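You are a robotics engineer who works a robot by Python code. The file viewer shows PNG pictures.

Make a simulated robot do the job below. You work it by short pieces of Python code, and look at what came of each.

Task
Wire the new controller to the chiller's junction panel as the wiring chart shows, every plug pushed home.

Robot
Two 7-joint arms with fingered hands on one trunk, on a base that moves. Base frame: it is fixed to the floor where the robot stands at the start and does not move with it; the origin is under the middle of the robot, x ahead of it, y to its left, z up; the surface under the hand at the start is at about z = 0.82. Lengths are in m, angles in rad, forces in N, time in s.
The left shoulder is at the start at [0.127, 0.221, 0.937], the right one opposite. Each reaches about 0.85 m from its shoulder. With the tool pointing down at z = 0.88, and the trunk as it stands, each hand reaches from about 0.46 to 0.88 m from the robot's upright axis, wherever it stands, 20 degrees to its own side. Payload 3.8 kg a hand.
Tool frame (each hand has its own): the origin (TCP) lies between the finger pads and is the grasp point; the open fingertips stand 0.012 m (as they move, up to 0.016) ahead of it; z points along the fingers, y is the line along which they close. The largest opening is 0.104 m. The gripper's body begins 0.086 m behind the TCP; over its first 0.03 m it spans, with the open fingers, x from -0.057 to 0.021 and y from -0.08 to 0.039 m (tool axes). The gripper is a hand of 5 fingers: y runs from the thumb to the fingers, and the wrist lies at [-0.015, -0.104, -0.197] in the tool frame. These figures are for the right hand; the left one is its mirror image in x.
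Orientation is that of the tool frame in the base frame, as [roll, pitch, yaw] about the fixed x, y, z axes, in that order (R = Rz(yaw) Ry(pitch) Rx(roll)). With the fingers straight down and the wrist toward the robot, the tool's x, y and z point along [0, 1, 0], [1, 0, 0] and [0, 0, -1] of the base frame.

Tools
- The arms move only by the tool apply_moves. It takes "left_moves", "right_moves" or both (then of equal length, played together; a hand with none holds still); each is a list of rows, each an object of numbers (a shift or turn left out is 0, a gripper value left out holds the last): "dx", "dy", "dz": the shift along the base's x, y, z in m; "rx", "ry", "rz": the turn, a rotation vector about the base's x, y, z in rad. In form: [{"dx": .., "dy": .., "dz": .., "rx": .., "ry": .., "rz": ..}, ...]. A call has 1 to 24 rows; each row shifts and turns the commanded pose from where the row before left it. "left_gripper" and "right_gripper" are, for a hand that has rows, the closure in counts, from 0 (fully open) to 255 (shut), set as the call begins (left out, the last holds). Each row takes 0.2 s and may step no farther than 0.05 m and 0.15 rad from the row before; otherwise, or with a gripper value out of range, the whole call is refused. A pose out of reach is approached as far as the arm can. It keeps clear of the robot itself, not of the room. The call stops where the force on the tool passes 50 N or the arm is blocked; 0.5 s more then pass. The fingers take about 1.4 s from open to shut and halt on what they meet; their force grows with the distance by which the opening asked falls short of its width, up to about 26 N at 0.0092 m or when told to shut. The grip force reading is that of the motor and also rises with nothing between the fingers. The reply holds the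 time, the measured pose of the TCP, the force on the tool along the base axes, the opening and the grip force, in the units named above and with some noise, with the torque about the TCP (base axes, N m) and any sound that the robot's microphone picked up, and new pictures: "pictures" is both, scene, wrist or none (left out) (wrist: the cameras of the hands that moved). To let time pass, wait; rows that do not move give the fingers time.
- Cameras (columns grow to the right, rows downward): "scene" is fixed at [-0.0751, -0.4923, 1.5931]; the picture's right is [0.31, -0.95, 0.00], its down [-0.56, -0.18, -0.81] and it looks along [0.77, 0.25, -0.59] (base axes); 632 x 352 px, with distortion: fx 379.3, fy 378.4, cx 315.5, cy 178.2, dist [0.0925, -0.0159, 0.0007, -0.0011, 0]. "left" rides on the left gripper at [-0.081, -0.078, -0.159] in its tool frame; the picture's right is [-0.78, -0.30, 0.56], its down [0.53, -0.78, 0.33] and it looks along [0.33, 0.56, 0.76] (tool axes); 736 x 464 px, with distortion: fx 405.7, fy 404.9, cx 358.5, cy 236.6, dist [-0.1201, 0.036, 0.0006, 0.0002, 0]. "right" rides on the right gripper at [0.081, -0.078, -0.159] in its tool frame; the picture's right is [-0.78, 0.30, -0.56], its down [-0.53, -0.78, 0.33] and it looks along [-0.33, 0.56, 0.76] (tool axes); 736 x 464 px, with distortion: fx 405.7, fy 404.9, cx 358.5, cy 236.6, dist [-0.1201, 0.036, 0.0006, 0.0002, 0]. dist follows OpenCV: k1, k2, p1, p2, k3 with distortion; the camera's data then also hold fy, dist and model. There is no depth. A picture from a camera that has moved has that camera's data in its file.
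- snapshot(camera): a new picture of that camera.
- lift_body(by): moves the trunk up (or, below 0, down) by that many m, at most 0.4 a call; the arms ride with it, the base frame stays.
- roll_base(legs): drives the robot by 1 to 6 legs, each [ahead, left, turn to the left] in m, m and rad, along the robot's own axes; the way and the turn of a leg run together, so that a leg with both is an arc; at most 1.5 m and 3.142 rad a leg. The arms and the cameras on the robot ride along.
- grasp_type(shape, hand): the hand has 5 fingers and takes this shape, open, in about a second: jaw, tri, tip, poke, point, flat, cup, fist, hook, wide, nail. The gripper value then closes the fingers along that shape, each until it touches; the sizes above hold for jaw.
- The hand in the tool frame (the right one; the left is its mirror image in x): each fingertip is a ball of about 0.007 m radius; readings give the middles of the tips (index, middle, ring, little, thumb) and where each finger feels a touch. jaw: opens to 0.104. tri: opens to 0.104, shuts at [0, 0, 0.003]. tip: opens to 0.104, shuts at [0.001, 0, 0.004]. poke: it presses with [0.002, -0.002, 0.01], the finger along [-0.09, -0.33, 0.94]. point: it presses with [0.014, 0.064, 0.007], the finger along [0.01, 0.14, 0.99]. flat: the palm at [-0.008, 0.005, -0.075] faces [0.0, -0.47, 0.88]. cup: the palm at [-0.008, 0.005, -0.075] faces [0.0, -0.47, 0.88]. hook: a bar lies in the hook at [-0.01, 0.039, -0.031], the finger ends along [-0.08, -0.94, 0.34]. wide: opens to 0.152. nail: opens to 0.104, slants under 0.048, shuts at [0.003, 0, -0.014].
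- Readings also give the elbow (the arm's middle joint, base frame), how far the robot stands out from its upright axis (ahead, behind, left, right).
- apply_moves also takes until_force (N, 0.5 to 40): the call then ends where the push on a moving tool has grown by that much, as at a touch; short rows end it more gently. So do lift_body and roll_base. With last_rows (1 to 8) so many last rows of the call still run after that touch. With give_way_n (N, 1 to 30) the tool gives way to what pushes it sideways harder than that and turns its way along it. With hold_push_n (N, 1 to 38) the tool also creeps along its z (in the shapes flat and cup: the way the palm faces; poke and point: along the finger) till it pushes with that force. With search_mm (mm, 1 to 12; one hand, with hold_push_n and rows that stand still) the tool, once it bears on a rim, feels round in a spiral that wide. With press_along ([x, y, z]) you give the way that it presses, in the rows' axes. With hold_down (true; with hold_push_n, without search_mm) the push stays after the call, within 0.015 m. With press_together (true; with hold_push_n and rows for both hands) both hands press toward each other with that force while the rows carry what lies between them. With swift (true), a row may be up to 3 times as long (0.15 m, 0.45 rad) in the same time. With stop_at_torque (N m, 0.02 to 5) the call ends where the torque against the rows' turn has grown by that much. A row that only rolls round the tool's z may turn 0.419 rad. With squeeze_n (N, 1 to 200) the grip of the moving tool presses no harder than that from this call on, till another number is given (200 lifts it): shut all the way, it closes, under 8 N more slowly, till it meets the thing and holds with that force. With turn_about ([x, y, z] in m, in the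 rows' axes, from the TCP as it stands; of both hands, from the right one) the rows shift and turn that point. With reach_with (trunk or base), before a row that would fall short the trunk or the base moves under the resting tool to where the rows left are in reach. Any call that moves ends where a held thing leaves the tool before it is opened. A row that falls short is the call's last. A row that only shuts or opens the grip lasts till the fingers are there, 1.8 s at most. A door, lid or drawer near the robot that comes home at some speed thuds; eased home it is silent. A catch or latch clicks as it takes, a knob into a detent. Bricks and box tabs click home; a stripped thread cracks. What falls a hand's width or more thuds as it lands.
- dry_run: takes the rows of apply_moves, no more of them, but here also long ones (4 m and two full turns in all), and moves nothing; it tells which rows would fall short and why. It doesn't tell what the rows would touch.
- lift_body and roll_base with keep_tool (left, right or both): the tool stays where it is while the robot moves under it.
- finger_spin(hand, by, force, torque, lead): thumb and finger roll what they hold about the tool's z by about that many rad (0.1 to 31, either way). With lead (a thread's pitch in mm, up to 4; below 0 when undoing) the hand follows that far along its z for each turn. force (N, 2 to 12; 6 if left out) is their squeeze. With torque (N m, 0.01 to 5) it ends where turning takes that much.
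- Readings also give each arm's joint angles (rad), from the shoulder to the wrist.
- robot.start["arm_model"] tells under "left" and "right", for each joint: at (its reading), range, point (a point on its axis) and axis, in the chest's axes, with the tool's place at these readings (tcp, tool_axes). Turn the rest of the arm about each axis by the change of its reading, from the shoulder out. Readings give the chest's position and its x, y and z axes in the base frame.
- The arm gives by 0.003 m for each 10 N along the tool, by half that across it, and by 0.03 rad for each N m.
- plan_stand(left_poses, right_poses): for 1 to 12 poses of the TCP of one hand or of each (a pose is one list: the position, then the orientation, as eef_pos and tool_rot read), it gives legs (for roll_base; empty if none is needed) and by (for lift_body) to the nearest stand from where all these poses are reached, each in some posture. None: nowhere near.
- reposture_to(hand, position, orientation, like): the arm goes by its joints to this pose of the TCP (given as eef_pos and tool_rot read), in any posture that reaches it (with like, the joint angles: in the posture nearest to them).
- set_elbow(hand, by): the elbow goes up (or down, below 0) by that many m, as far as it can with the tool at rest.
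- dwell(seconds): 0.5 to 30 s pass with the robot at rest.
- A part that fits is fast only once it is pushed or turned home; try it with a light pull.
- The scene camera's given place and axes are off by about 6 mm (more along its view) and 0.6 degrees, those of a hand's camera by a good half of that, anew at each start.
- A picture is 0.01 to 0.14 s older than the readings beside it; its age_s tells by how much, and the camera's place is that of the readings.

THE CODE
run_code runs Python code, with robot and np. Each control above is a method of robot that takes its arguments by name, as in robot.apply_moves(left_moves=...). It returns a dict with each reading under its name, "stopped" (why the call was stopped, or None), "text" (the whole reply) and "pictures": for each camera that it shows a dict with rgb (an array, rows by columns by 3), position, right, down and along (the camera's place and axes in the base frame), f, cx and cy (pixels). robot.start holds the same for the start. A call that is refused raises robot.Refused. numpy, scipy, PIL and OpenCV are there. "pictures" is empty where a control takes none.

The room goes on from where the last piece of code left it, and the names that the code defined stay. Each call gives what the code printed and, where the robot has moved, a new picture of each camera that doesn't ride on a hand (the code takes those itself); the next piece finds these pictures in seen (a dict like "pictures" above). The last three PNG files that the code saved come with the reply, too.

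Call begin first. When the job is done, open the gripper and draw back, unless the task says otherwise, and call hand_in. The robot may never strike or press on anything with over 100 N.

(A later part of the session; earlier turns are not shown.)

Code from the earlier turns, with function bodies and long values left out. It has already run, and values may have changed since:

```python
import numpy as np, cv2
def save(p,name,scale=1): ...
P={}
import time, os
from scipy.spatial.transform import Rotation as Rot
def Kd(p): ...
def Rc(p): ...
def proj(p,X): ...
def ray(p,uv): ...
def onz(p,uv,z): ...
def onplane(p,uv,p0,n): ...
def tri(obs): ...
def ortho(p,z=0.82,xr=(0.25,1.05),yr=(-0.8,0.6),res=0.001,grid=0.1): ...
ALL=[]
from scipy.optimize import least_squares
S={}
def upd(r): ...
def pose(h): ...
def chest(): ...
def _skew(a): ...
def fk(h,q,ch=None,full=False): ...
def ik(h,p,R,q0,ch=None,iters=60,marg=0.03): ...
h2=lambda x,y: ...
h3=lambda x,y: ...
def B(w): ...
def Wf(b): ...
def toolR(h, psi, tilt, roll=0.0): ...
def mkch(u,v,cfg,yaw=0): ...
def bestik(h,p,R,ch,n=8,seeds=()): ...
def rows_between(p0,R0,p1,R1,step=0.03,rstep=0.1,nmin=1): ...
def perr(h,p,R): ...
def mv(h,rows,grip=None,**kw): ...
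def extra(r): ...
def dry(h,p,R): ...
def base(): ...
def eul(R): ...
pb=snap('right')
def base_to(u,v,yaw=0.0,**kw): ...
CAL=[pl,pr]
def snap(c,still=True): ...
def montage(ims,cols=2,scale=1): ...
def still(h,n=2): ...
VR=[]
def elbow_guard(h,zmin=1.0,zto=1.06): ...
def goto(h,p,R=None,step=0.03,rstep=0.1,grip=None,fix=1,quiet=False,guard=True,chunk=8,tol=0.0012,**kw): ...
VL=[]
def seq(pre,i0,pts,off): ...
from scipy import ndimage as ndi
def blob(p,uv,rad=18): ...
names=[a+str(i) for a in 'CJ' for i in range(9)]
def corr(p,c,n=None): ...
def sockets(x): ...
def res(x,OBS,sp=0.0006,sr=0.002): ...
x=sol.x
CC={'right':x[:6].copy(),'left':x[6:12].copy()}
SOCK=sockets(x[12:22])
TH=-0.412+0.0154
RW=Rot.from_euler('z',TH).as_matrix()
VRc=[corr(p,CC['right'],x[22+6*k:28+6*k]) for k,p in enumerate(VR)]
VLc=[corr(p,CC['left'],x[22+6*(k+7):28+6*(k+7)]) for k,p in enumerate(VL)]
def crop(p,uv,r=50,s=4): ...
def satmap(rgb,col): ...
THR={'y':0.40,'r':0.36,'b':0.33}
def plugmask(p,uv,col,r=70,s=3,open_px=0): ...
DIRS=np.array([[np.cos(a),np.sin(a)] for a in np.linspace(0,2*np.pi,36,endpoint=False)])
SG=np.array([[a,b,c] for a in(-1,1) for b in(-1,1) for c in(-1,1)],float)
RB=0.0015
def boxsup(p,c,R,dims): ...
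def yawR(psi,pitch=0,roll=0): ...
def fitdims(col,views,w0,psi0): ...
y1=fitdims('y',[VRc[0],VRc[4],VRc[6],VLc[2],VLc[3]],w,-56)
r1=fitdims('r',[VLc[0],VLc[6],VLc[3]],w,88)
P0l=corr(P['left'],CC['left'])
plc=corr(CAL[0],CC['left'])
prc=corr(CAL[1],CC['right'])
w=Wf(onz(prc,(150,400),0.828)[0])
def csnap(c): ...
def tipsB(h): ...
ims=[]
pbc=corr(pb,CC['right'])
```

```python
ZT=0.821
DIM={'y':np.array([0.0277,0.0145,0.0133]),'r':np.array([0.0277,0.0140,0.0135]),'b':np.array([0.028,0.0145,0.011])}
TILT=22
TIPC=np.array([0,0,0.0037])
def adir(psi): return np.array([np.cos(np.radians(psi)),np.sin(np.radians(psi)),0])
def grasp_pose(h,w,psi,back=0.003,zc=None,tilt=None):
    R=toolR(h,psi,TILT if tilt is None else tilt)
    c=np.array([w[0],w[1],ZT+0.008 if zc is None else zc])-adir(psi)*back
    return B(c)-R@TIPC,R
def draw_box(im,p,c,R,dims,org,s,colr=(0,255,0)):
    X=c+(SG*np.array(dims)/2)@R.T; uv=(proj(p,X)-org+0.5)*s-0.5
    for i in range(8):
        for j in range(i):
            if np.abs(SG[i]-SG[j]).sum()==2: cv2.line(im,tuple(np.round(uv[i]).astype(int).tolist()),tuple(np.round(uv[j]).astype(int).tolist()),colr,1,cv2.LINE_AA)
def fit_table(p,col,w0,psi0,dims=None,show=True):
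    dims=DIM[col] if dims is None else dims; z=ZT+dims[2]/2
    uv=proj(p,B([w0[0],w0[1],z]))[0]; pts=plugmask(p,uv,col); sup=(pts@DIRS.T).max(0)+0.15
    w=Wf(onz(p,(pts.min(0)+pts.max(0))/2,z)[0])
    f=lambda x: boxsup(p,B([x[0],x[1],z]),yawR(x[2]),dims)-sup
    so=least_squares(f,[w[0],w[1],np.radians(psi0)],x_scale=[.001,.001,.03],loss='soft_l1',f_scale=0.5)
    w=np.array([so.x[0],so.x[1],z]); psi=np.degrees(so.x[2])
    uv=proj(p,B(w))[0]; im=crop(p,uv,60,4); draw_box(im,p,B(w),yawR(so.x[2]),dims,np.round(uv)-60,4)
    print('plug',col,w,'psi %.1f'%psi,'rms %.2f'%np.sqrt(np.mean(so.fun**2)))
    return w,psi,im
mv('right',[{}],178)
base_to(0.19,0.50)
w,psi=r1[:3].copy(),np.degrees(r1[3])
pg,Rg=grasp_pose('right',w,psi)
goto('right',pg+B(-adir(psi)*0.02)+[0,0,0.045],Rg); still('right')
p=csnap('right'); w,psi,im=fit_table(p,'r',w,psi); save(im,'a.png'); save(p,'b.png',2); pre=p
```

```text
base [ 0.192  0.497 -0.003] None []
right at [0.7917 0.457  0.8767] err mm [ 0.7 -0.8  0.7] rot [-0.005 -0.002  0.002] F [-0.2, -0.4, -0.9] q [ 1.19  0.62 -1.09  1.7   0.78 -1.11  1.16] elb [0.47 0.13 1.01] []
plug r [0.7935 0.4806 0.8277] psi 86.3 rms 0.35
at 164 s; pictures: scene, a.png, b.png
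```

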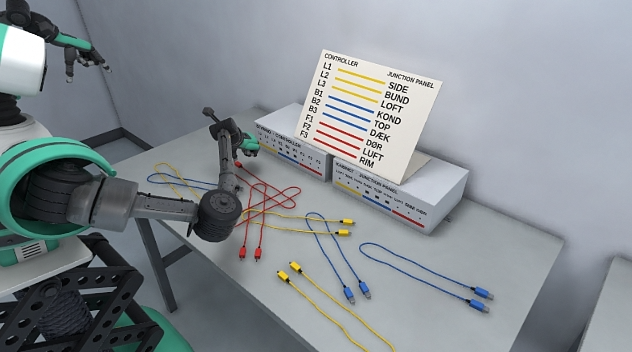

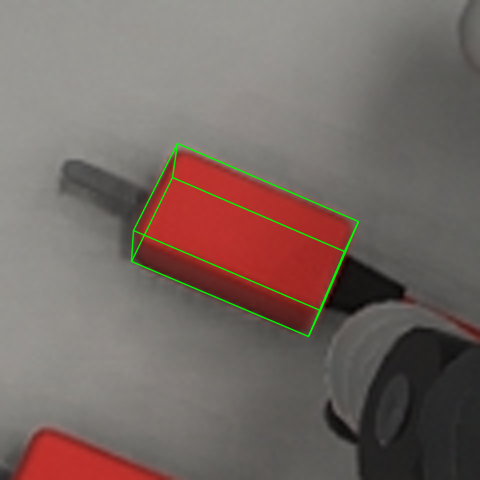

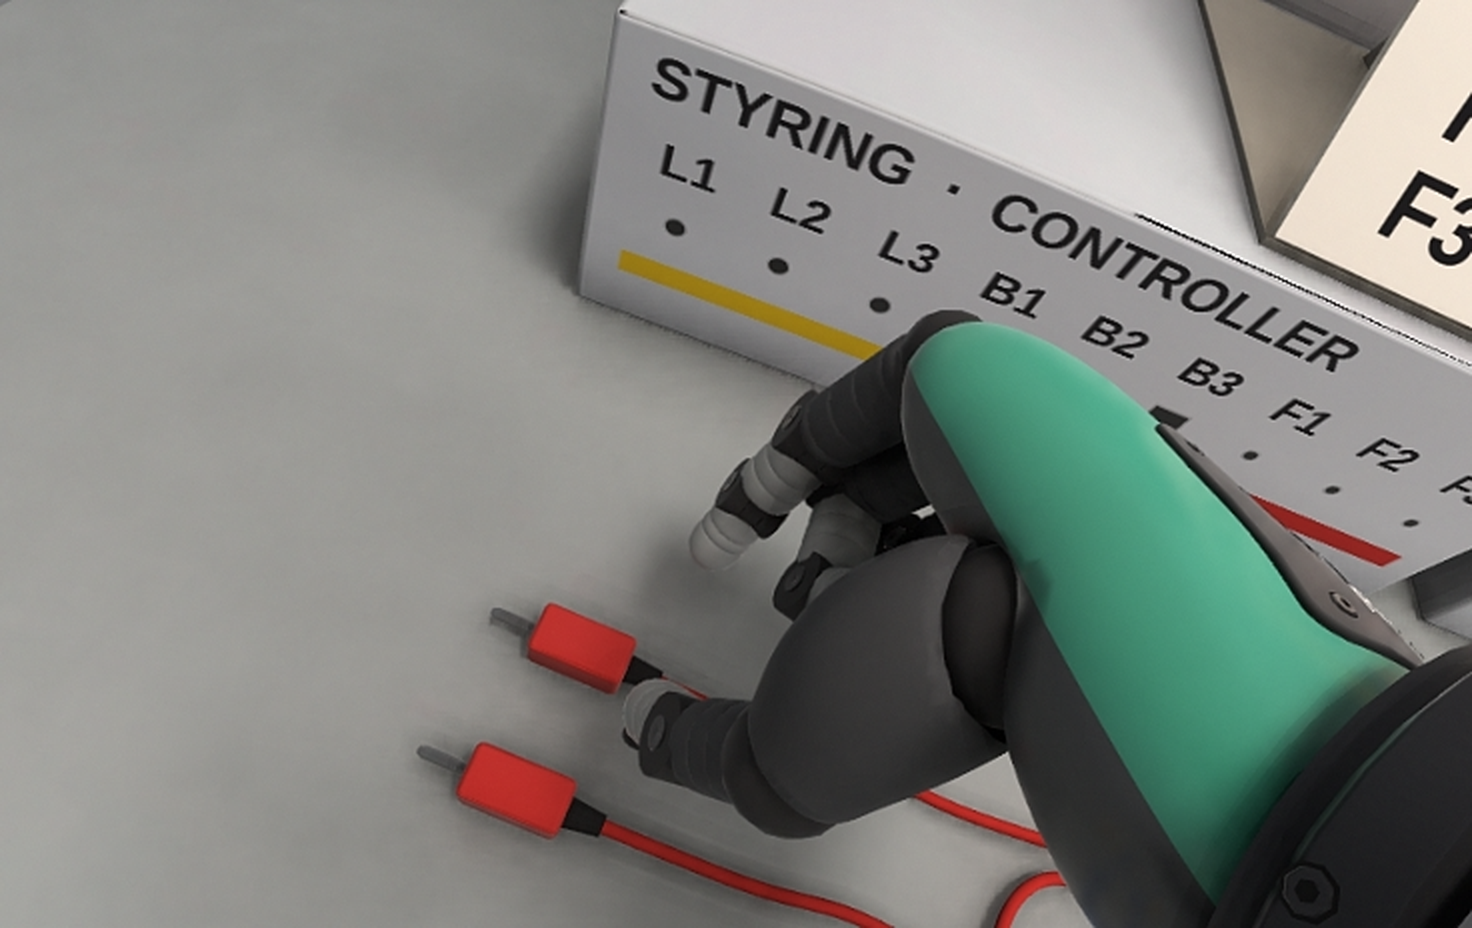

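```python
pg,Rg=grasp_pose('right',w,psi)
goto('right',pg+[0,0,0.02],Rg)
goto('right',pg+[0,0,0.005],Rg,step=0.008)
r=mv('right',[dict(dz=-0.001)]*9,until_force=2.5); print(r['stopped'],extra(r)); 
r=still('right',3); print(r['text']); print(Wf(tipsB('right')))
p=csnap('right'); save(crop(p,(330,300),110,4),'a.png')
```

```text
right at [0.7919 0.4762 0.8532] err mm [ 1.3  0.  -0.8] rot [0.002 0.    0.   ] F [0.1, 0.5, -0.5] q [ 1.45  0.63 -1.49  1.67  0.81 -0.95  1.42] elb [0.49 0.13 1.06] []
right at [0.7933 0.4765 0.8389] err mm [-0.1 -0.3 -1.5] rot [ 0.002  0.    -0.002] F [-0.4, 0.5, -0.7] q [ 1.43  0.62 -1.49  1.65  0.79 -0.92  1.42] elb [0.49 0.13 1.05] []
stopped in row 9 (right hand): the force on the tool changed by as much as was asked; the commanded pose now lies on the row's line, as far along as the tool got []
clock: 174.1
left_eef_pos: [0.8419, 0.5794, 1.1201]
left_tool_rot: [-3.141, -0.002, 1.175]
left_contact_force: [0.1, -0.9, 0.2]
left_mean force: [-0.24, -0.18, 0.14]
left_torque: [0.0, -0.02, -0.03]
left_finger_gap: 0.0978
left_finger_force: 0.1
left_shape: tip
left_fingertips: [[-0.0001, 0.0576, 0.0022], [0.0085, -0.0032, -0.046], [0.0249, -0.0068, -0.0555], [0.0358, -0.0089, -0.0617], [-0.0001, -0.0596, 0.0021]]
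left_joint angles: [1.758, 1.812, -0.899, 2.271, 1.714, -1.529, 0.51]
left_elbow: [0.577, 0.853, 1.143]
right_eef_pos: [0.9164, 0.1347, 0.8325]
right_tool_rot: [3.14, -0.382, 1.112]
right_contact_force: [-0.6, -0.8, 1.1]
right_mean force: [-0.25, -0.2, 1.11]
right_torque: [-0.02, 0.06, 0.02]
right_finger_gap: 0.0289
right_finger_force: 0.2
right_shape: tip
right_fingertips: [[0.0001, 0.0219, 0.004], [-0.0086, -0.0039, -0.0469], [-0.0254, -0.0074, -0.0563], [-0.0355, -0.0078, -0.0616], [0.0, -0.0243, 0.0036]]
right_touch: [-, -, -, -, [-0.0058, -0.0253, 0.0112]]
right_joint angles: [1.414, 0.607, -1.496, 1.637, 0.778, -0.918, 1.421]
right_elbow: [0.5027, -0.0685, 1.0505]
right joints allow a turn about the tool's z of: [1.92, -0.524]
trunk travel left (down, up): [-0.207, 0.25]
robot x, y, heading: [0.3687, 0.3842, -0.4]
stands out: [0.649, 0.386, 0.581, 0.431]
chest position: [0.3846, 0.3789, 1.1334]
chest axes: [[0.9081, -0.3855, -0.1636], [0.3907, 0.9205, 0.0], [0.1506, -0.0639, 0.9865]]
[[0.8152 0.4784 0.8289]
 [0.7877 0.4531 0.8728]
 [0.783  0.4342 0.8753]
 [0.7819 0.4229 0.8764]
 [0.7691 0.4811 0.8291]]
at 175 s; pictures: scene, a.png
```

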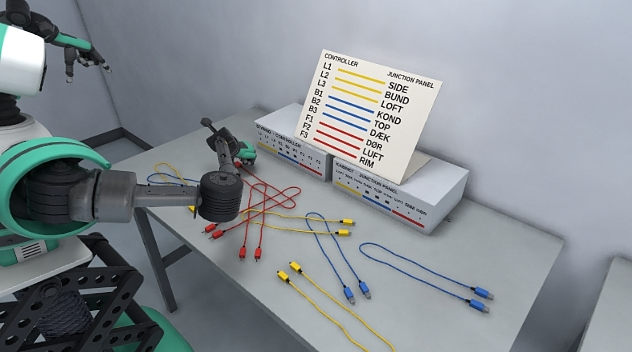

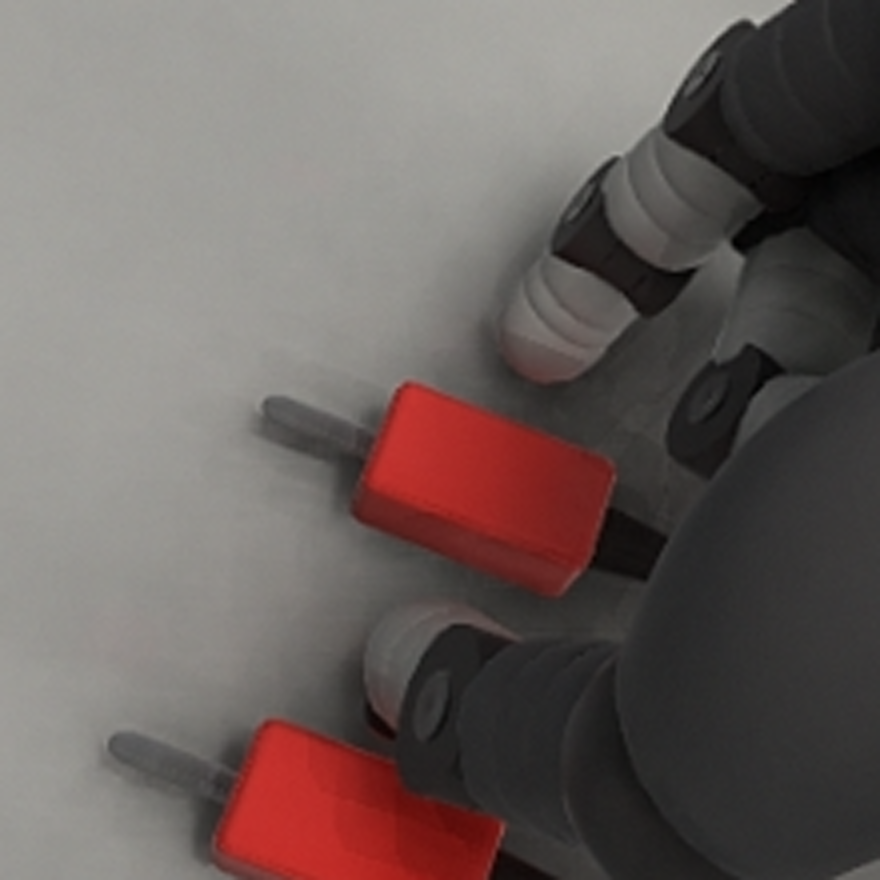

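```python
def hs(h):
    ft=np.array(S[h+'_fingertips'])
    print('gap',S[h+'_finger_gap'],'Fg',S[h+'_finger_force'],'tips',ft[0],ft[4],'touch',S.get(h+'_touch'),'F',np.round(Wf(S.get(h+'_mean force',S[h+'_contact_force'])),1),'tcp',Wf(pose(h)[0]))
def upd(r):
    if 'clock' in r:
        for k in list(S):
            if k.endswith('_touch') or k.endswith('mean force'): del S[k]
    for k,v in r.items():
        if k not in('pictures','text'): S[k]=v
    return r
p_open=p
mv('right',[dict(dz=0.0006)])
r=mv('right',[{}],255,squeeze_n=16); still('right',3); hs('right')
p1=csnap('right')
r=mv('right',[dict(dz=0.008)]*5); still('right',3); hs('right')
p2=csnap('right')
save(montage([crop(p1,(330,300),80,4),crop(p2,(330,300),80,4)]),'a.png')
```

```text
gap 0.0092 Fg 16.3 tips [0.0012 0.0113 0.0038] [ 0.0012 -0.013   0.0028] touch [[0.0019, 0.007, 0.0038], None, None, None, [0.0007, -0.0078, 0.003]] F [0.1 0.1 0.1] tcp [0.7935 0.4777 0.8334]
gap 0.0091 Fg 15.3 tips [0.0012 0.0113 0.0038] [ 0.0032 -0.0126  0.003 ] touch [[0.0024, 0.0078, 0.0044], None, None, None, [0.0025, -0.0079, 0.0023]] F [0.2 0.2 0.2] tcp [0.7949 0.4787 0.8739]
at 183 s; pictures: scene, a.png
```

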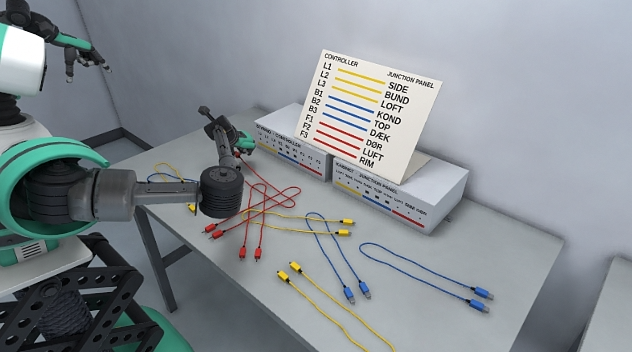

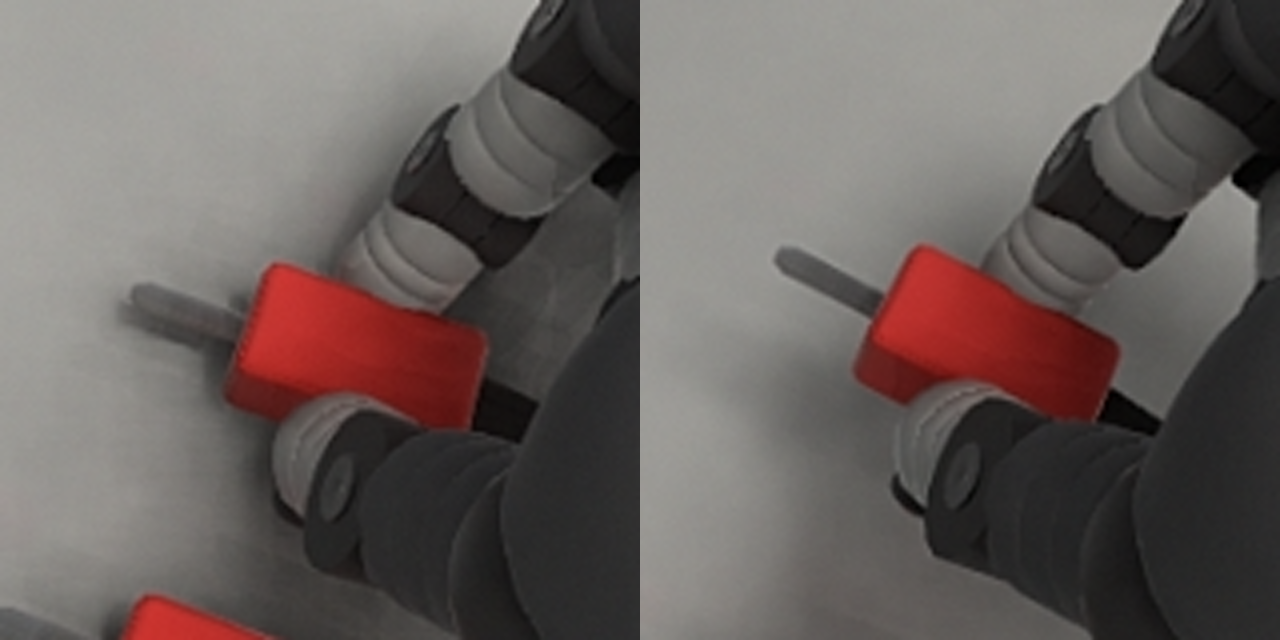

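```python
PIN={'r':np.array([0.014,0.0035,0.0035]),'y':np.array([0.0095,0.0055,0.0055]),'b':np.array([0.012,0.012,0.0045])}
def prep(p,col):
    key='prep'+col
    if key not in p:
        f=p['rgb'].astype(np.float32); R,G,Bl=f[...,0],f[...,1],f[...,2]
        ch={'y':(R+G)/2-Bl,'r':R-(G+Bl)/2,'b':Bl-R}[col]
        p[key]=dict(sat=cv2.GaussianBlur(satmap(p['rgb'],col),(0,0),0.5),ch=cv2.GaussianBlur(ch,(0,0),0.5),val=cv2.GaussianBlur(f@np.array([.3,.59,.11],np.float32),(0,0),0.5))
    return p[key]
def samp(im,uv): 
    sh=uv.shape[:-1]; uv=uv.reshape(-1,2); return ndi.map_coordinates(im,[uv[:,1],uv[:,0]],order=1,mode='nearest').reshape(sh)
def model_pts(p,c,R,dims,pin,col,rb=None):
    """local points (functions of dims through a unit spec), outward 3D normal, kind"""
    cam=(p['position']-c)@R; spec=[]
    hd=np.array(dims)/2
    for ax in range(3):
        a,b=[i for i in range(3) if i!=ax]
        for sa in(-1,1):
            for sb in(-1,1):
                va=sa*cam[a]>hd[a]; vb=sb*cam[b]>hd[b]
                if not(va or vb): continue
                n=max(4,int(dims[ax]/0.0016))
                for t in np.linspace(-0.8,0.8,n):
                    s=np.zeros(3); s[ax]=t; s[a]=sa; s[b]=sb; e=np.eye(3)[ax]; o=s.copy(); o[ax]=0; o/=np.sqrt(2)
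                    if va and vb:
                        v=cam-s*hd; v/=np.linalg.norm(v)
                        if min(sa*v[a],sb*v[b])<0.2: continue
                        spec.append((1,s,e,o))
                    else:
                        v=cam-s*hd; nn=np.cross(e,v); nn/=np.linalg.norm(nn)
                        if nn@o<0: nn=-nn
                        spec.append((0,s,e,nn))
    if col!='b':
        for t in np.linspace(0.1,0.95,8):
            v=cam-np.array([hd[0]+pin[0]*t,0,0]); nn=np.cross([1,0,0],v); nn/=np.linalg.norm(nn)
            for sg in(-1,1): spec.append((2,np.array([t,0,0]),np.array([1.,0,0]),sg*nn))
        v=cam-np.array([hd[0]+pin[0],0,0]); v/=np.linalg.norm(v); fw=np.array([1.,0,0])-v*v[0]; fw/=np.linalg.norm(fw); sd=np.cross(v,fw)
        for a in(-0.9,-0.45,0,0.45,0.9):
            nn=np.cos(a)*fw+np.sin(a)*sd; spec.append((2,np.array([1.,0,0]),np.cross(nn,v),nn))
    else:
        pc=np.array([hd[0]+pin[0]/2,0,0]); cm=cam-pc; ph=pin/2
        for ax in range(3):
            a,b=[i for i in range(3) if i!=ax]
            for sa in(-1,1):
                for sb in(-1,1):
                    if a==0 and sa<0: continue
                    va=sa*cm[a]>ph[a]; vb=sb*cm[b]>ph[b]
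                    if va==vb: continue
                    for t in np.linspace(-0.7,0.7,max(2,int(pin[ax]/0.0016))):
                        s=np.zeros(3); s[ax]=t; s[a]=sa; s[b]=sb; e=np.eye(3)[ax]; o=s.copy(); o[ax]=0
                        nn=np.cross(e,cm-s*ph); nn/=np.linalg.norm(nn)
                        if nn@o<0: nn=-nn
                        spec.append((3,s,e,nn))
    return [np.array(a) for a in zip(*spec)]
def local(spec,dims,pin,rb):
    k,s,e,n=spec; X=s*(np.array(dims)/2-rb)+n*rb
    m=k==2; X[m]=np.c_[dims[0]/2+s[m,0]*(pin[0]-pin[1]/2),np.zeros((m.sum(),2))]+n[m]*pin[1]/2
    m=k==3; X[m]=np.array([dims[0]/2+pin[0]/2,0,0])+s[m]*np.array(pin)/2
    return X
def find_edges(p,c,R,dims,pin,col,rng_px,rb,usepin=True):
    spec=model_pts(p,c,R,dims,pin,col); k,s,e,n=spec; X=c+local(spec,dims,pin,rb)@R.T
    uv=proj(p,X); d=proj(p,X+1e-4*e@R.T)-uv; d/=np.linalg.norm(d,axis=1,keepdims=True)+1e-12
    nn=np.c_[d[:,1],-d[:,0]]; o=proj(p,X+1e-4*n@R.T)-uv; nn*=np.sign((nn*o).sum(1))[:,None]
    I=prep(p,col); ts=np.arange(-rng_px-1,rng_px+1.01,0.25); G=uv[:,None]+nn[:,None]*ts[None,:,None]
    sat=samp(I['sat'],G); ch=samp(I['ch'],G); val=samp(I['val'],G)
    ok=np.zeros(len(k),bool); tt=np.zeros(len(k)); T=THR[col]
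    for i in range(len(k)):
        if not(2<uv[i,0]<p['rgb'].shape[1]-3 and 2<uv[i,1]<p['rgb'].shape[0]-3): continue
        if k[i]==0: g=-(ch[i,8:]-ch[i,:-8])/max(ch[i].max(),20); thr=0.25
        elif k[i]==1: g=np.abs(val[i,8:]-val[i,:-8])*((sat[i,8:]>T*1.3)&(sat[i,:-8]>T*1.3)); thr=4
        else:
            if not usepin: continue
            g=(val[i,8:]-val[i,:-8])*((sat[i,8:]<0.2)&(sat[i,:-8]<0.2)); thr=9
        t=ts[4:-4]; j=np.argmax(g*np.exp(-0.5*(t/(rng_px*1.2))**2))
        lo=j
        while 0<j<len(g)-1 and max(g[j-1],g[j+1])>g[j]: j+=1 if g[j+1]>g[j-1] else -1
        if g[j]<thr or j==0 or j==len(g)-1 or g[j-1]==0 or g[j+1]==0: continue
        a,b=max(0,j-3),min(len(g),j+4); wv=np.clip(g[a:b]-0.7*g[j],0,None); tt[i]=(wv*t[a:b]).sum()/wv.sum()
        if k[i]==0 and not(sat[i,j]>T and sat[i,min(j+10,len(ts)-1)]<T*1.2): continue
        ok[i]=True
    return [a[ok] for a in spec],(uv+nn*tt[:,None])[ok],nn[ok]
SIG=np.array([0.35,0.6,0.5,0.5])
def fit_pose(views,col,c,R,prior=None,free_dims=False,sched=(6,4,2.5,1.75,1.5),usepin=True,rb=None):
    dims=DIM[col].copy(); pin=PIN[col].copy(); rb=RB if rb is None else rb
    for rg in sched:
        E=[find_edges(p,c,R,dims,pin,col,rg,rb,usepin) for p in views]
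        def un(x):
            d,pi=(dims,pin)
            if free_dims: d=dims+x[6:9]*1e-3; pi=pin+x[9:12]*1e-3
            return c+x[:3]*1e-3,R@Rot.from_rotvec(x[3:6]*0.03).as_matrix(),d,pi
        def f(x,raw=False):
            c2,R2,d,pi=un(x); r=[]
            for p,(spec,uv,nn) in zip(views,E):
                if len(uv): r.append(((proj(p,c2+local(spec,d,pi,rb)@R2.T)-uv)*nn).sum(1)/SIG[spec[0]])
            r=np.concatenate(r) if r else np.zeros(0)
            if raw: return r
            sc=max(1,rg/2); r=np.sign(r)*sc*np.sqrt(np.log1p((r/sc)**2))*0.6
            if prior is not None: r=np.r_[r,prior(c2,R2)]
            return np.r_[r,x*0.05]
        so=least_squares(f,np.zeros(12 if free_dims else 6)); raw=f(so.x,True); c,R,dims,pin=un(so.x)
    cov=np.linalg.inv(so.jac.T@so.jac)
    return dict(c=c,R=R,dims=dims,pin=pin,E=E,n=len(raw),inl=int((np.abs(raw)<1.5).sum()),med=np.median(np.abs(raw)) if len(raw) else 9,sd=np.sqrt(np.diag(cov)),col=col,views=views)
def show_fit(F,r=55,s=5,extra_pts=()):
    out=[]
    for p,(spec,uv,nn) in zip(F['views'],F['E']):
        u0=np.round(proj(p,F['c']+F['R'][:,0]*0.006)[0]); im=crop(p,u0,r,s); tf=lambda a:tuple(np.round((a-u0+r+0.5)*s-0.5).astype(int).tolist())
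        sp=model_pts(p,F['c'],F['R'],F['dims'],F['pin'],F['col'])
        for a in proj(p,F['c']+local(sp,F['dims'],F['pin'],RB)@F['R'].T): cv2.circle(im,tf(a),1,(0,255,0),-1)
        for a in uv: cv2.circle(im,tf(a),3,(255,0,255),1)
        for X in extra_pts: cv2.drawMarker(im,tf(proj(p,X)[0]),(0,255,255),cv2.MARKER_CROSS,14,1)
        out.append(im)
    return out
def ang(R):
    e=Rot.from_matrix(RW.T@R).as_euler('xyz',degrees=True); return np.round(e,1)
F=fit_pose([pre,p_open,VLc[0],VLc[6]],'r',B([0.7935,0.4806,0.8275]),yawR(np.radians(86.5)),free_dims=True)
print(Wf(F['c']),ang(F['R']),F['dims']*1e3,F['pin']*1e3,F['n'],F['inl'],F['med'],F['sd'])
ims=show_fit(F,45,5)
F=fit_pose([VRc[0],VRc[4],VRc[6],VLc[2],VLc[3]],'y',B(y1[:3]),yawR(y1[3]),free_dims=True)
print(Wf(F['c']),ang(F['R']),F['dims']*1e3,F['pin']*1e3,F['n'],F['inl'],F['med'],F['sd'])
ims+=show_fit(F,45,5)[:2]
save(montage(ims,3),'a.png')
```

```text
[0.7927 0.4803 0.8276] [-8.1  0.1 87. ] [27.2776 14.0039 15.3721] [14.2821  4.654   3.5   ] 296 267 0.47917858444267286 [ 0.1533  0.0764  0.2671  0.4992  0.4056  0.2254  0.0928  0.1588  0.5127  0.2266  0.3269 20.    ]
[0.8116 0.0008 0.8275] [  3.8  -0.1 -57.4] [27.6731 14.6908 13.2095] [9.7215 5.4034 5.5   ] 434 392 0.48186566369205075 [ 0.0574  0.0601  0.1037  0.3111  0.3394  0.1629  0.1283  0.0904  0.2087  0.192   0.2719 20.    ]
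at 183 s; pictures: a.png
```

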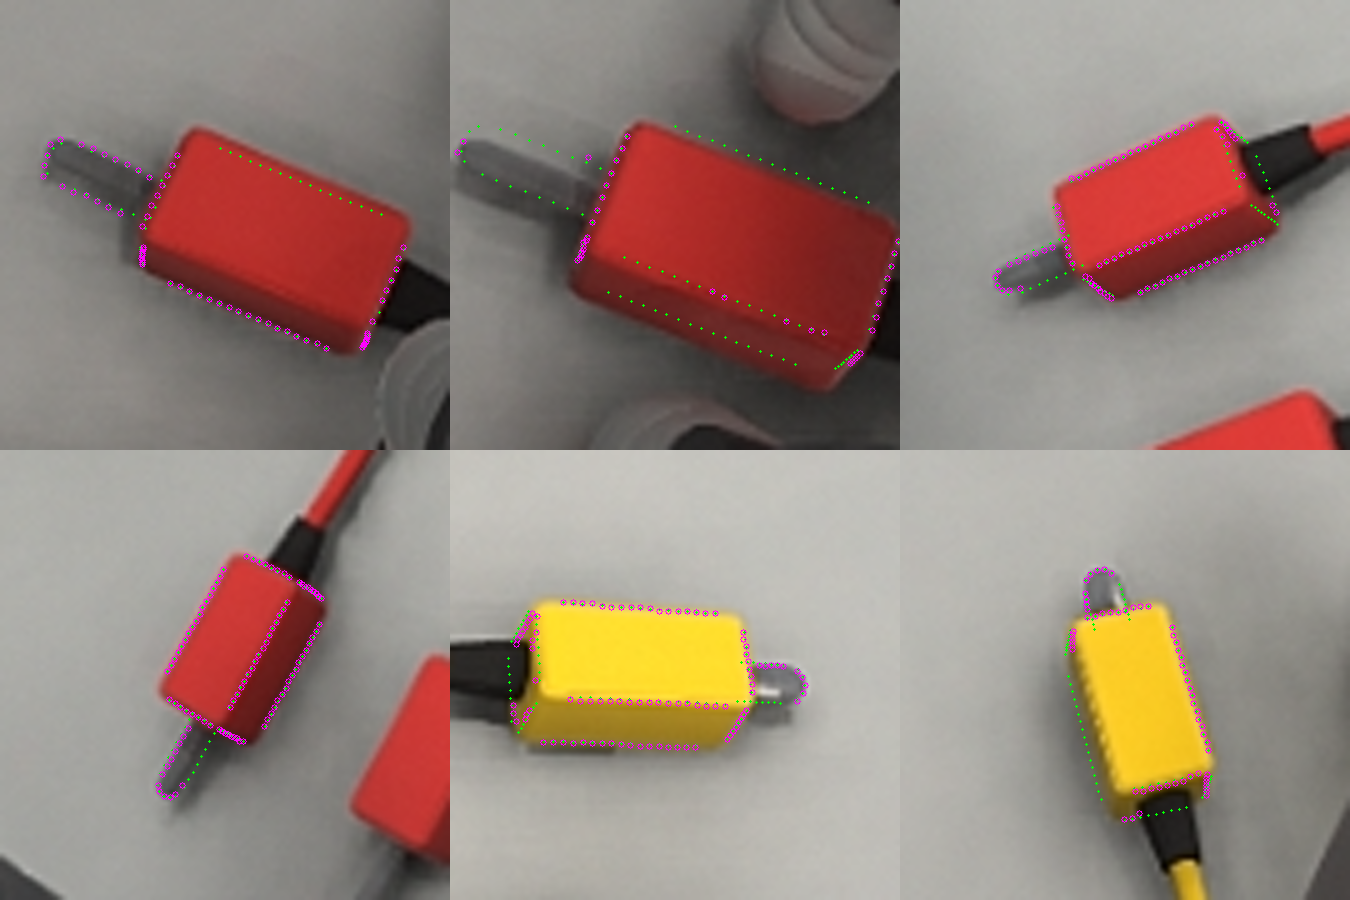

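```python
t0=time.time()
ps=[robot.snapshot(camera='right')['pictures']['right'] for i in range(6)]
print(time.time()-t0)
print(np.array([q['position'] for q in ps])); print(np.array([Rot.from_matrix(Rc(q)@Rc(ps[0]).T).as_rotvec() for q in ps]))
t0=time.time(); rs=[upd(robot.dwell(seconds=0.5)) for i in range(6)]; print(time.time()-t0,[r['clock'] for r in rs])
print(np.array([r['right_eef_pos']+r['right_tool_rot'] for r in rs])); print(np.array([r['right_joint angles'] for r in rs])); print([r['right_touch'] for r in rs]); print(np.array([r['chest position'] for r in rs]))
print([np.abs(q['rgb'].astype(float)-ps[0]['rgb']).mean().round(2) for q in ps])
```

```text
9.203358173370361
[[0.8541 0.1837 1.0495]
 [0.8541 0.1837 1.0495]
 [0.8541 0.1837 1.0495]
 [0.8541 0.1837 1.0495]
 [0.8541 0.1837 1.0495]
 [0.8541 0.1836 1.0495]]
[[ 0.      0.      0.    ]
 [-0.      0.     -0.    ]
 [-0.      0.     -0.    ]
 [-0.     -0.     -0.0001]
 [-0.0001  0.      0.    ]
 [-0.      0.     -0.0001]]
6.3174779415130615 [187.4, 188.2, 188.8, 189.5, 190.2, 190.9]
[[ 0.9181  0.1345  0.8739  3.14   -0.382   1.112 ]
 [ 0.9181  0.1344  0.8739  3.14   -0.382   1.112 ]
 [ 0.9181  0.1344  0.8739  3.14   -0.382   1.112 ]
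 [ 0.9181  0.1344  0.8739  3.14   -0.382   1.112 ]
 [ 0.9181  0.1344  0.8739  3.14   -0.382   1.112 ]
 [ 0.9181  0.1344  0.8739  3.14   -0.382   1.112 ]]
[[ 1.464  0.625 -1.45   1.679  0.845 -0.99   1.388]
 [ 1.464  0.625 -1.45   1.679  0.845 -0.99   1.388]
 [ 1.464  0.625 -1.45   1.679  0.845 -0.99   1.388]
 [ 1.464  0.625 -1.45   1.679  0.845 -0.99   1.388]
 [ 1.464  0.625 -1.45   1.679  0.845 -0.99   1.388]
 [ 1.464  0.625 -1.45   1.679  0.845 -0.99   1.388]]
[[[0.0046, 0.0063, 0.0035], None, None, None, [0.0019, -0.0098, 0.0037]], [[0.0058, 0.0061, 0.0041], None, None, None, [0.0052, -0.0085, 0.0034]], [[0.0056, 0.006, 0.004], None, None, None, [0.0046, -0.009, 0.0036]], [[0.0063, 0.0052, 0.0043], None, None, None, [0.0056, -0.0096, 0.0035]], [[0.006, 0.0061, 0.0043], None, None, None, [0.0045, -0.0081, 0.0028]], [[0.0058, 0.0061, 0.0046], None, None, None, [0.0046, -0.0092, 0.003]]]
[[0.3847 0.3789 1.1334]
 [0.3847 0.3789 1.1334]
 [0.3847 0.3789 1.1334]
 [0.3847 0.3789 1.1334]
 [0.3847 0.3789 1.1334]
 [0.3847 0.3789 1.1334]]
[np.float64(0.0), np.float64(7.09), np.float64(2.27), np.float64(15.75), np.float64(6.43), np.float64(10.88)]
at 191 s; pictures: scene
```

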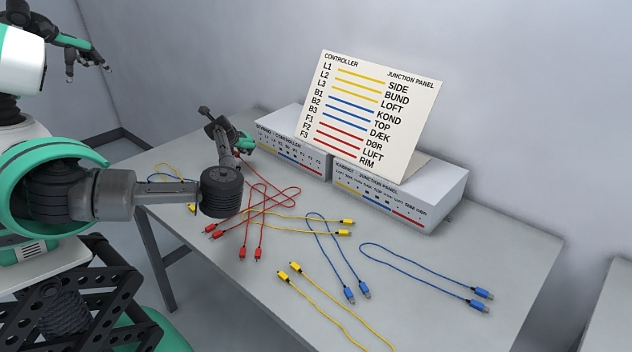

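```python
hs('right')
p3=csnap('right')
save(montage([crop(p2,(330,300),80,4),crop(ps[0],(330,300),80,4),crop(ps[5],(330,300),80,4),crop(p3,(330,300),80,4)]),'a.png')
print(rs[-1]['text'])
```

```text
gap 0.0102 Fg 16.1 tips [0.006  0.01   0.0035] [ 0.0057 -0.0138  0.0024] touch [[0.0058, 0.0061, 0.0046], None, None, None, [0.0046, -0.0092, 0.003]] F [-0.2 -0.1 -0. ] tcp [0.7949 0.4786 0.8739]
clock: 190.9
left_eef_pos: [0.842, 0.5794, 1.12]
left_tool_rot: [-3.141, -0.002, 1.175]
left_contact_force: [0.5, -0.2, 0.1]
left_mean force: [0.43, -0.25, -0.15]
left_torque: [-0.01, -0.03, 0.01]
left_finger_gap: 0.0978
left_finger_force: 0.0
left_shape: tip
left_fingertips: [[-0.0001, 0.0576, 0.0022], [0.0085, -0.0032, -0.046], [0.0249, -0.0068, -0.0555], [0.0358, -0.0089, -0.0617], [-0.0001, -0.0596, 0.0021]]
left_joint angles: [1.758, 1.812, -0.899, 2.271, 1.714, -1.529, 0.51]
left_elbow: [0.577, 0.853, 1.143]
right_eef_pos: [0.9181, 0.1344, 0.8739]
right_tool_rot: [3.14, -0.382, 1.112]
right_contact_force: [-1.1, 0.2, -0.2]
right_mean force: [-0.21, -0.01, -0.05]
right_torque: [0.03, 0.0, -0.03]
right_finger_gap: 0.0102
right_finger_force: 16.1
right_shape: tip
right_fingertips: [[0.006, 0.01, 0.0035], [-0.0091, -0.0021, -0.0587], [-0.0249, -0.003, -0.0658], [-0.037, -0.0059, -0.0709], [0.0057, -0.0138, 0.0024]]
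right_touch: [[0.0058, 0.0061, 0.0046], -, -, -, [0.0046, -0.0092, 0.003]]
right_joint angles: [1.464, 0.625, -1.45, 1.679, 0.845, -0.99, 1.388]
right_elbow: [0.5036, -0.0717, 1.0622]
trunk travel left (down, up): [-0.207, 0.25]
robot x, y, heading: [0.3687, 0.3842, -0.4]
stands out: [0.644, 0.386, 0.581, 0.436]
chest position: [0.3847, 0.3789, 1.1334]
chest axes: [[0.9081, -0.3855, -0.1637], [0.3907, 0.9205, -0.0001], [0.1507, -0.0639, 0.9865]]
at 193 s; pictures: a.png
```

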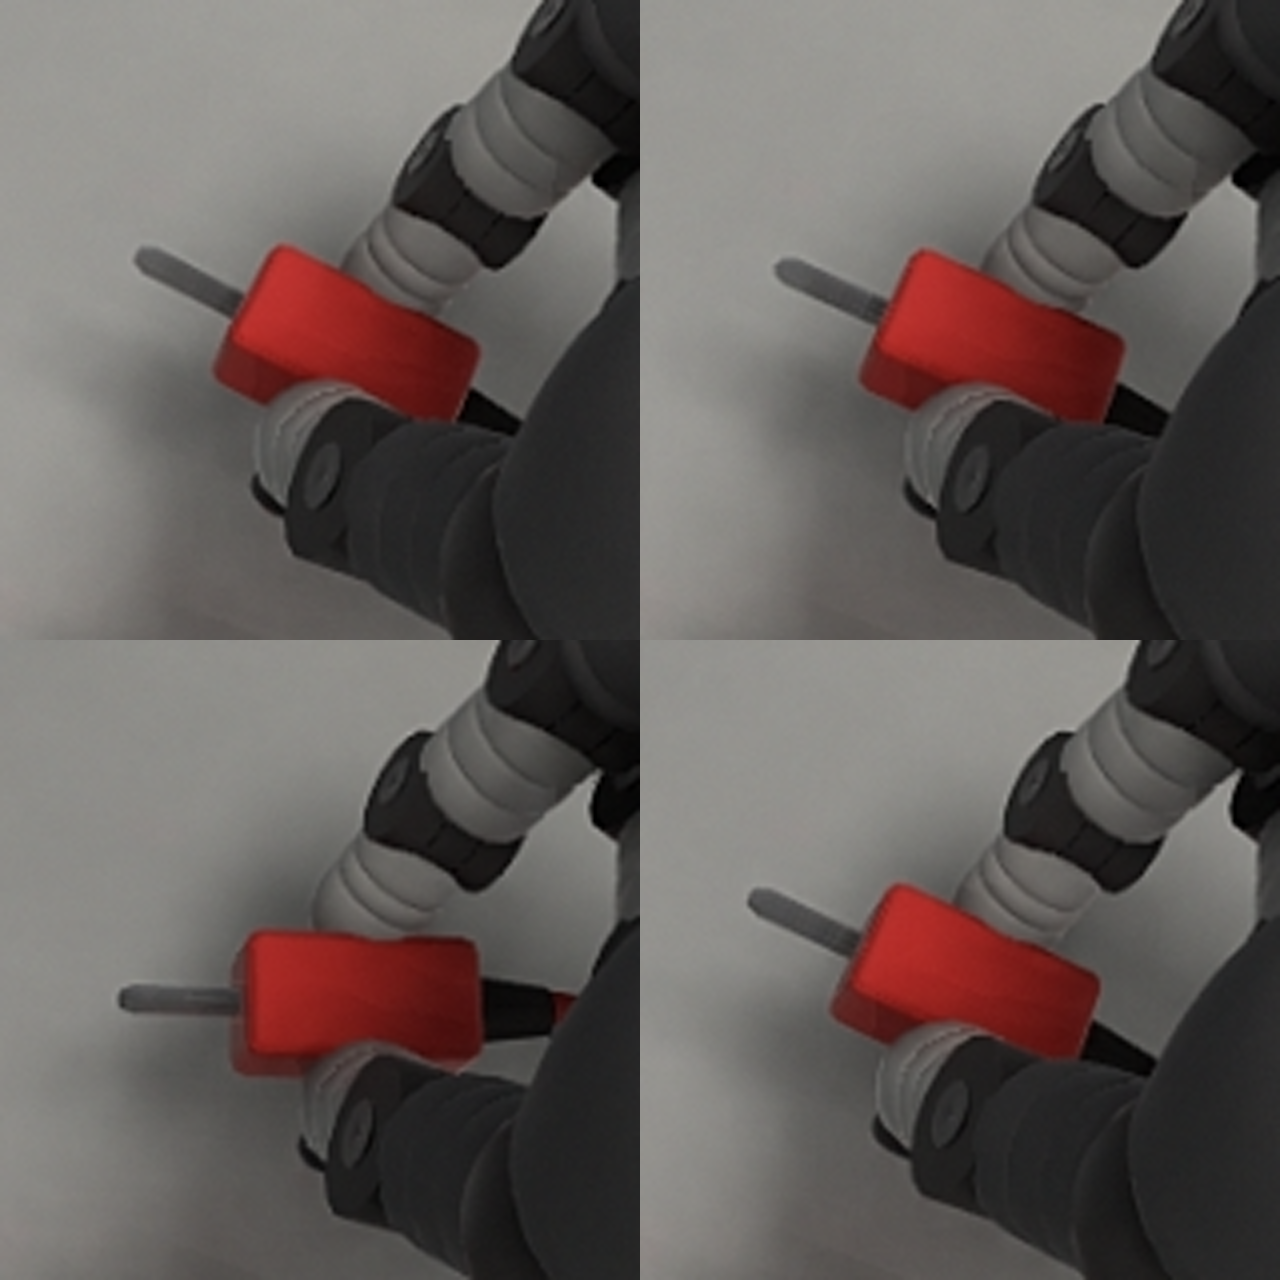

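```python
mv('right',[dict(dz=-0.008)]*4)
ims=[]
for i in range(4):
    upd(robot.dwell(seconds=0.7)); hs('right'); ims.append(crop(csnap('right'),(330,300),60,3))
mv('right',[{}]*2,255,squeeze_n=8)
for i in range(4):
    upd(robot.dwell(seconds=0.7)); hs('right'); ims.append(crop(csnap('right'),(330,300),60,3))
save(montage(ims,4),'a.png')
```

```text
gap 0.0097 Fg 16.2 tips [0.0013 0.011  0.0044] [ 0.0036 -0.0131  0.0033] touch [[0.0011, 0.0074, 0.003], None, None, None, [0.0018, -0.0082, 0.003]] F [-0.  -0.2 -0.1] tcp [0.7934 0.4784 0.8417]
gap 0.0081 Fg 16.1 tips [0.0013 0.011  0.0044] [ 0.0004 -0.0135  0.0028] touch [[0.0009, 0.0068, 0.0041], None, None, None, [0.0004, -0.0076, 0.0032]] F [-0.   0.4  0.2] tcp [0.7934 0.4784 0.8417]
gap 0.0083 Fg 15.9 tips [0.0013 0.011  0.0044] [ 0.0004 -0.0135  0.0028] touch [[0.0012, 0.0068, 0.0036], None, None, None, [-0.0005, -0.008, 0.0032]] F [0.2 0.1 0. ] tcp [0.7934 0.4784 0.8417]
gap 0.009 Fg 15.8 tips [0.0013 0.011  0.0044] [ 0.0004 -0.0135  0.0028] touch [[0.001, 0.0077, 0.0034], None, None, None, [0.0006, -0.0076, 0.0026]] F [-0.2 -0.2  0. ] tcp [0.7934 0.4784 0.8417]
gap 0.0117 Fg 8.1 tips [0.0013 0.011  0.0044] [ 0.0013 -0.0138  0.0033] touch [[0.0009, 0.0063, 0.0042], None, None, None, [0.0014, -0.0087, 0.0034]] F [ 0.  -0.2 -0.3] tcp [0.7934 0.4783 0.8417]
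gap 0.0105 Fg 7.7 tips [0.0013 0.011  0.0044] [-0.0001 -0.0147  0.0027] touch [[0.0012, 0.0063, 0.0042], None, None, None, [0.0005, -0.0088, 0.0031]] F [-0.  -0.2 -0.3] tcp [0.7934 0.4784 0.8417]
gap 0.0105 Fg 7.4 tips [0.0013 0.011  0.0044] [-0.0001 -0.0147  0.0027] touch [[0.0002, 0.0059, 0.0042], None, None, None, [-0.0008, -0.009, 0.0037]] F [-0.  -0.1 -0.3] tcp [0.7934 0.4784 0.8417]
gap 0.0112 Fg 8.2 tips [0.0013 0.011  0.0044] [ 0.0011 -0.0131  0.0028] touch [[-0.0003, 0.006, 0.0038], None, None, None, [0.0014, -0.0087, 0.0042]] F [-0.1  0.3 -0.1] tcp [0.7934 0.4784 0.8417]
at 207 s; pictures: scene, a.png
```

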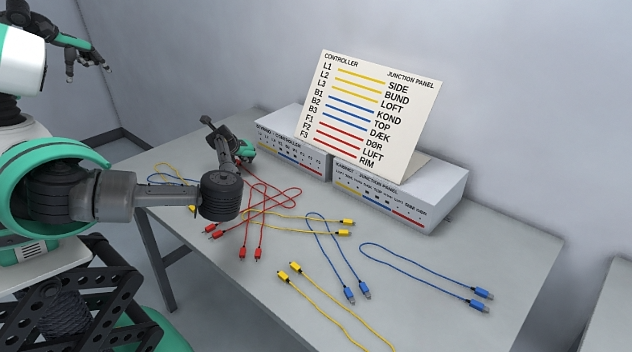

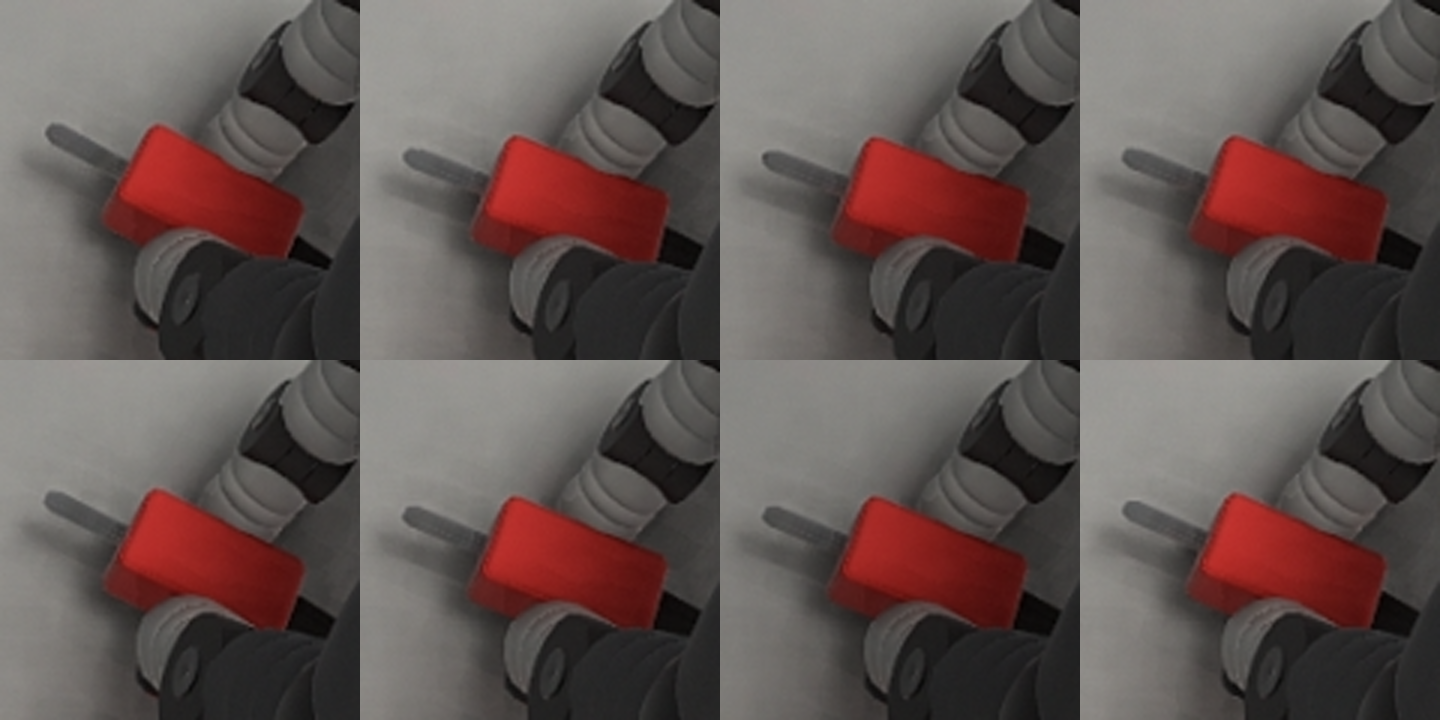

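```python
mv('right',[dict(dz=-0.002)]*4,until_force=2.5); hs('right')
mv('right',[{}],180); mv('right',[dict(dz=0.012)]*4)
r=upd(robot.grasp_type(shape='tri',hand='right'))
for g in [170,185]:
    mv('right',[{}],g); still('right',2); print(g,S['right_finger_gap'],S['right_fingertips'])
TILT=12
pg,Rg=grasp_pose('right',w,psi,back=0.002)
goto('right',pg+B(-adir(psi)*0.025)+[0,0,0.04],Rg); still('right')
p=csnap('right'); w,psi,im=fit_table(p,'r',w,psi); save(im,'a.png'); save(p,'b.png',2); pre=p
for k,o in {'chart_bl':[(VLc[0],(518,53)),(VLc[4],(579,194)),(VLc[6],(316,113)),(VRc[2],(296,90)),(VRc[3],(62,124))],'chart_br':[(VRc[0],(350,144)),(VRc[4],(214,77)),(VRc[5],(172,170)),(VRc[6],(437,162))],'chart_tl':[(plc,h2(680,117)),(VLc[2],(1,70))],'Ctl':[(VLc[4],(419,32)),(VLc[5],(420,82)),(VLc[3],(93,51))]}.items():
    X,e=tri(o); print(k,Wf(X),e)
```

```text
gap 0.0107 Fg 8.5 tips [0.0013 0.011  0.0044] [ 0.0011 -0.0131  0.0028] touch [[0.0013, 0.0059, 0.004], None, None, None, [0.0016, -0.0103, 0.0027]] F [0.5 0.9 0.1] tcp [0.7926 0.4772 0.8334]
170 0.0341 [[0.0087, 0.0241, 0.004], [-0.0083, 0.0249, 0.0044], [-0.0249, -0.0071, -0.055], [-0.0372, -0.0072, -0.0604], [0.0003, -0.0246, 0.0037]]
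185 0.031 [[0.008, 0.0217, 0.0046], [-0.0087, 0.0209, 0.004], [-0.0249, -0.0071, -0.055], [-0.0364, -0.0077, -0.0605], [-0.0005, -0.0232, 0.0032]]
right at [0.7914 0.4519 0.8728] err mm [ 0.3  1.  -0.2] rot [-0.004  0.002 -0.003] F [0.3, 0.3, -0.4] q [ 1.53  0.62 -1.5   1.69  0.85 -1.12  1.33] elb [0.5  0.13 1.07] []
plug r [0.7924 0.4809 0.8277] psi 87.2 rms 0.45
chart_bl [0.9339 0.3351 0.9383] [array([0.8, 0.2]), array([ 0.9, -1.9]), array([-0.7, -0. ]), array([0.5, 0.5]), array([0.6, 2.1])]
chart_br [ 0.9304 -0.0817  0.9413] [array([-1.6, -0.5]), array([1. , 0.2]), array([1. , 2.7]), array([2.7, 0.4])]
chart_tl [1.0835 0.3369 1.1997] [array([-0.3,  1.4]), array([ 0.2, -1.4])]
Ctl [0.9238 0.5297 0.9333] [array([0.2, 0.3]), array([ 0.5, -0.2]), array([-0.4,  0.1])]
at 223 s; pictures: scene, a.png, b.png
```

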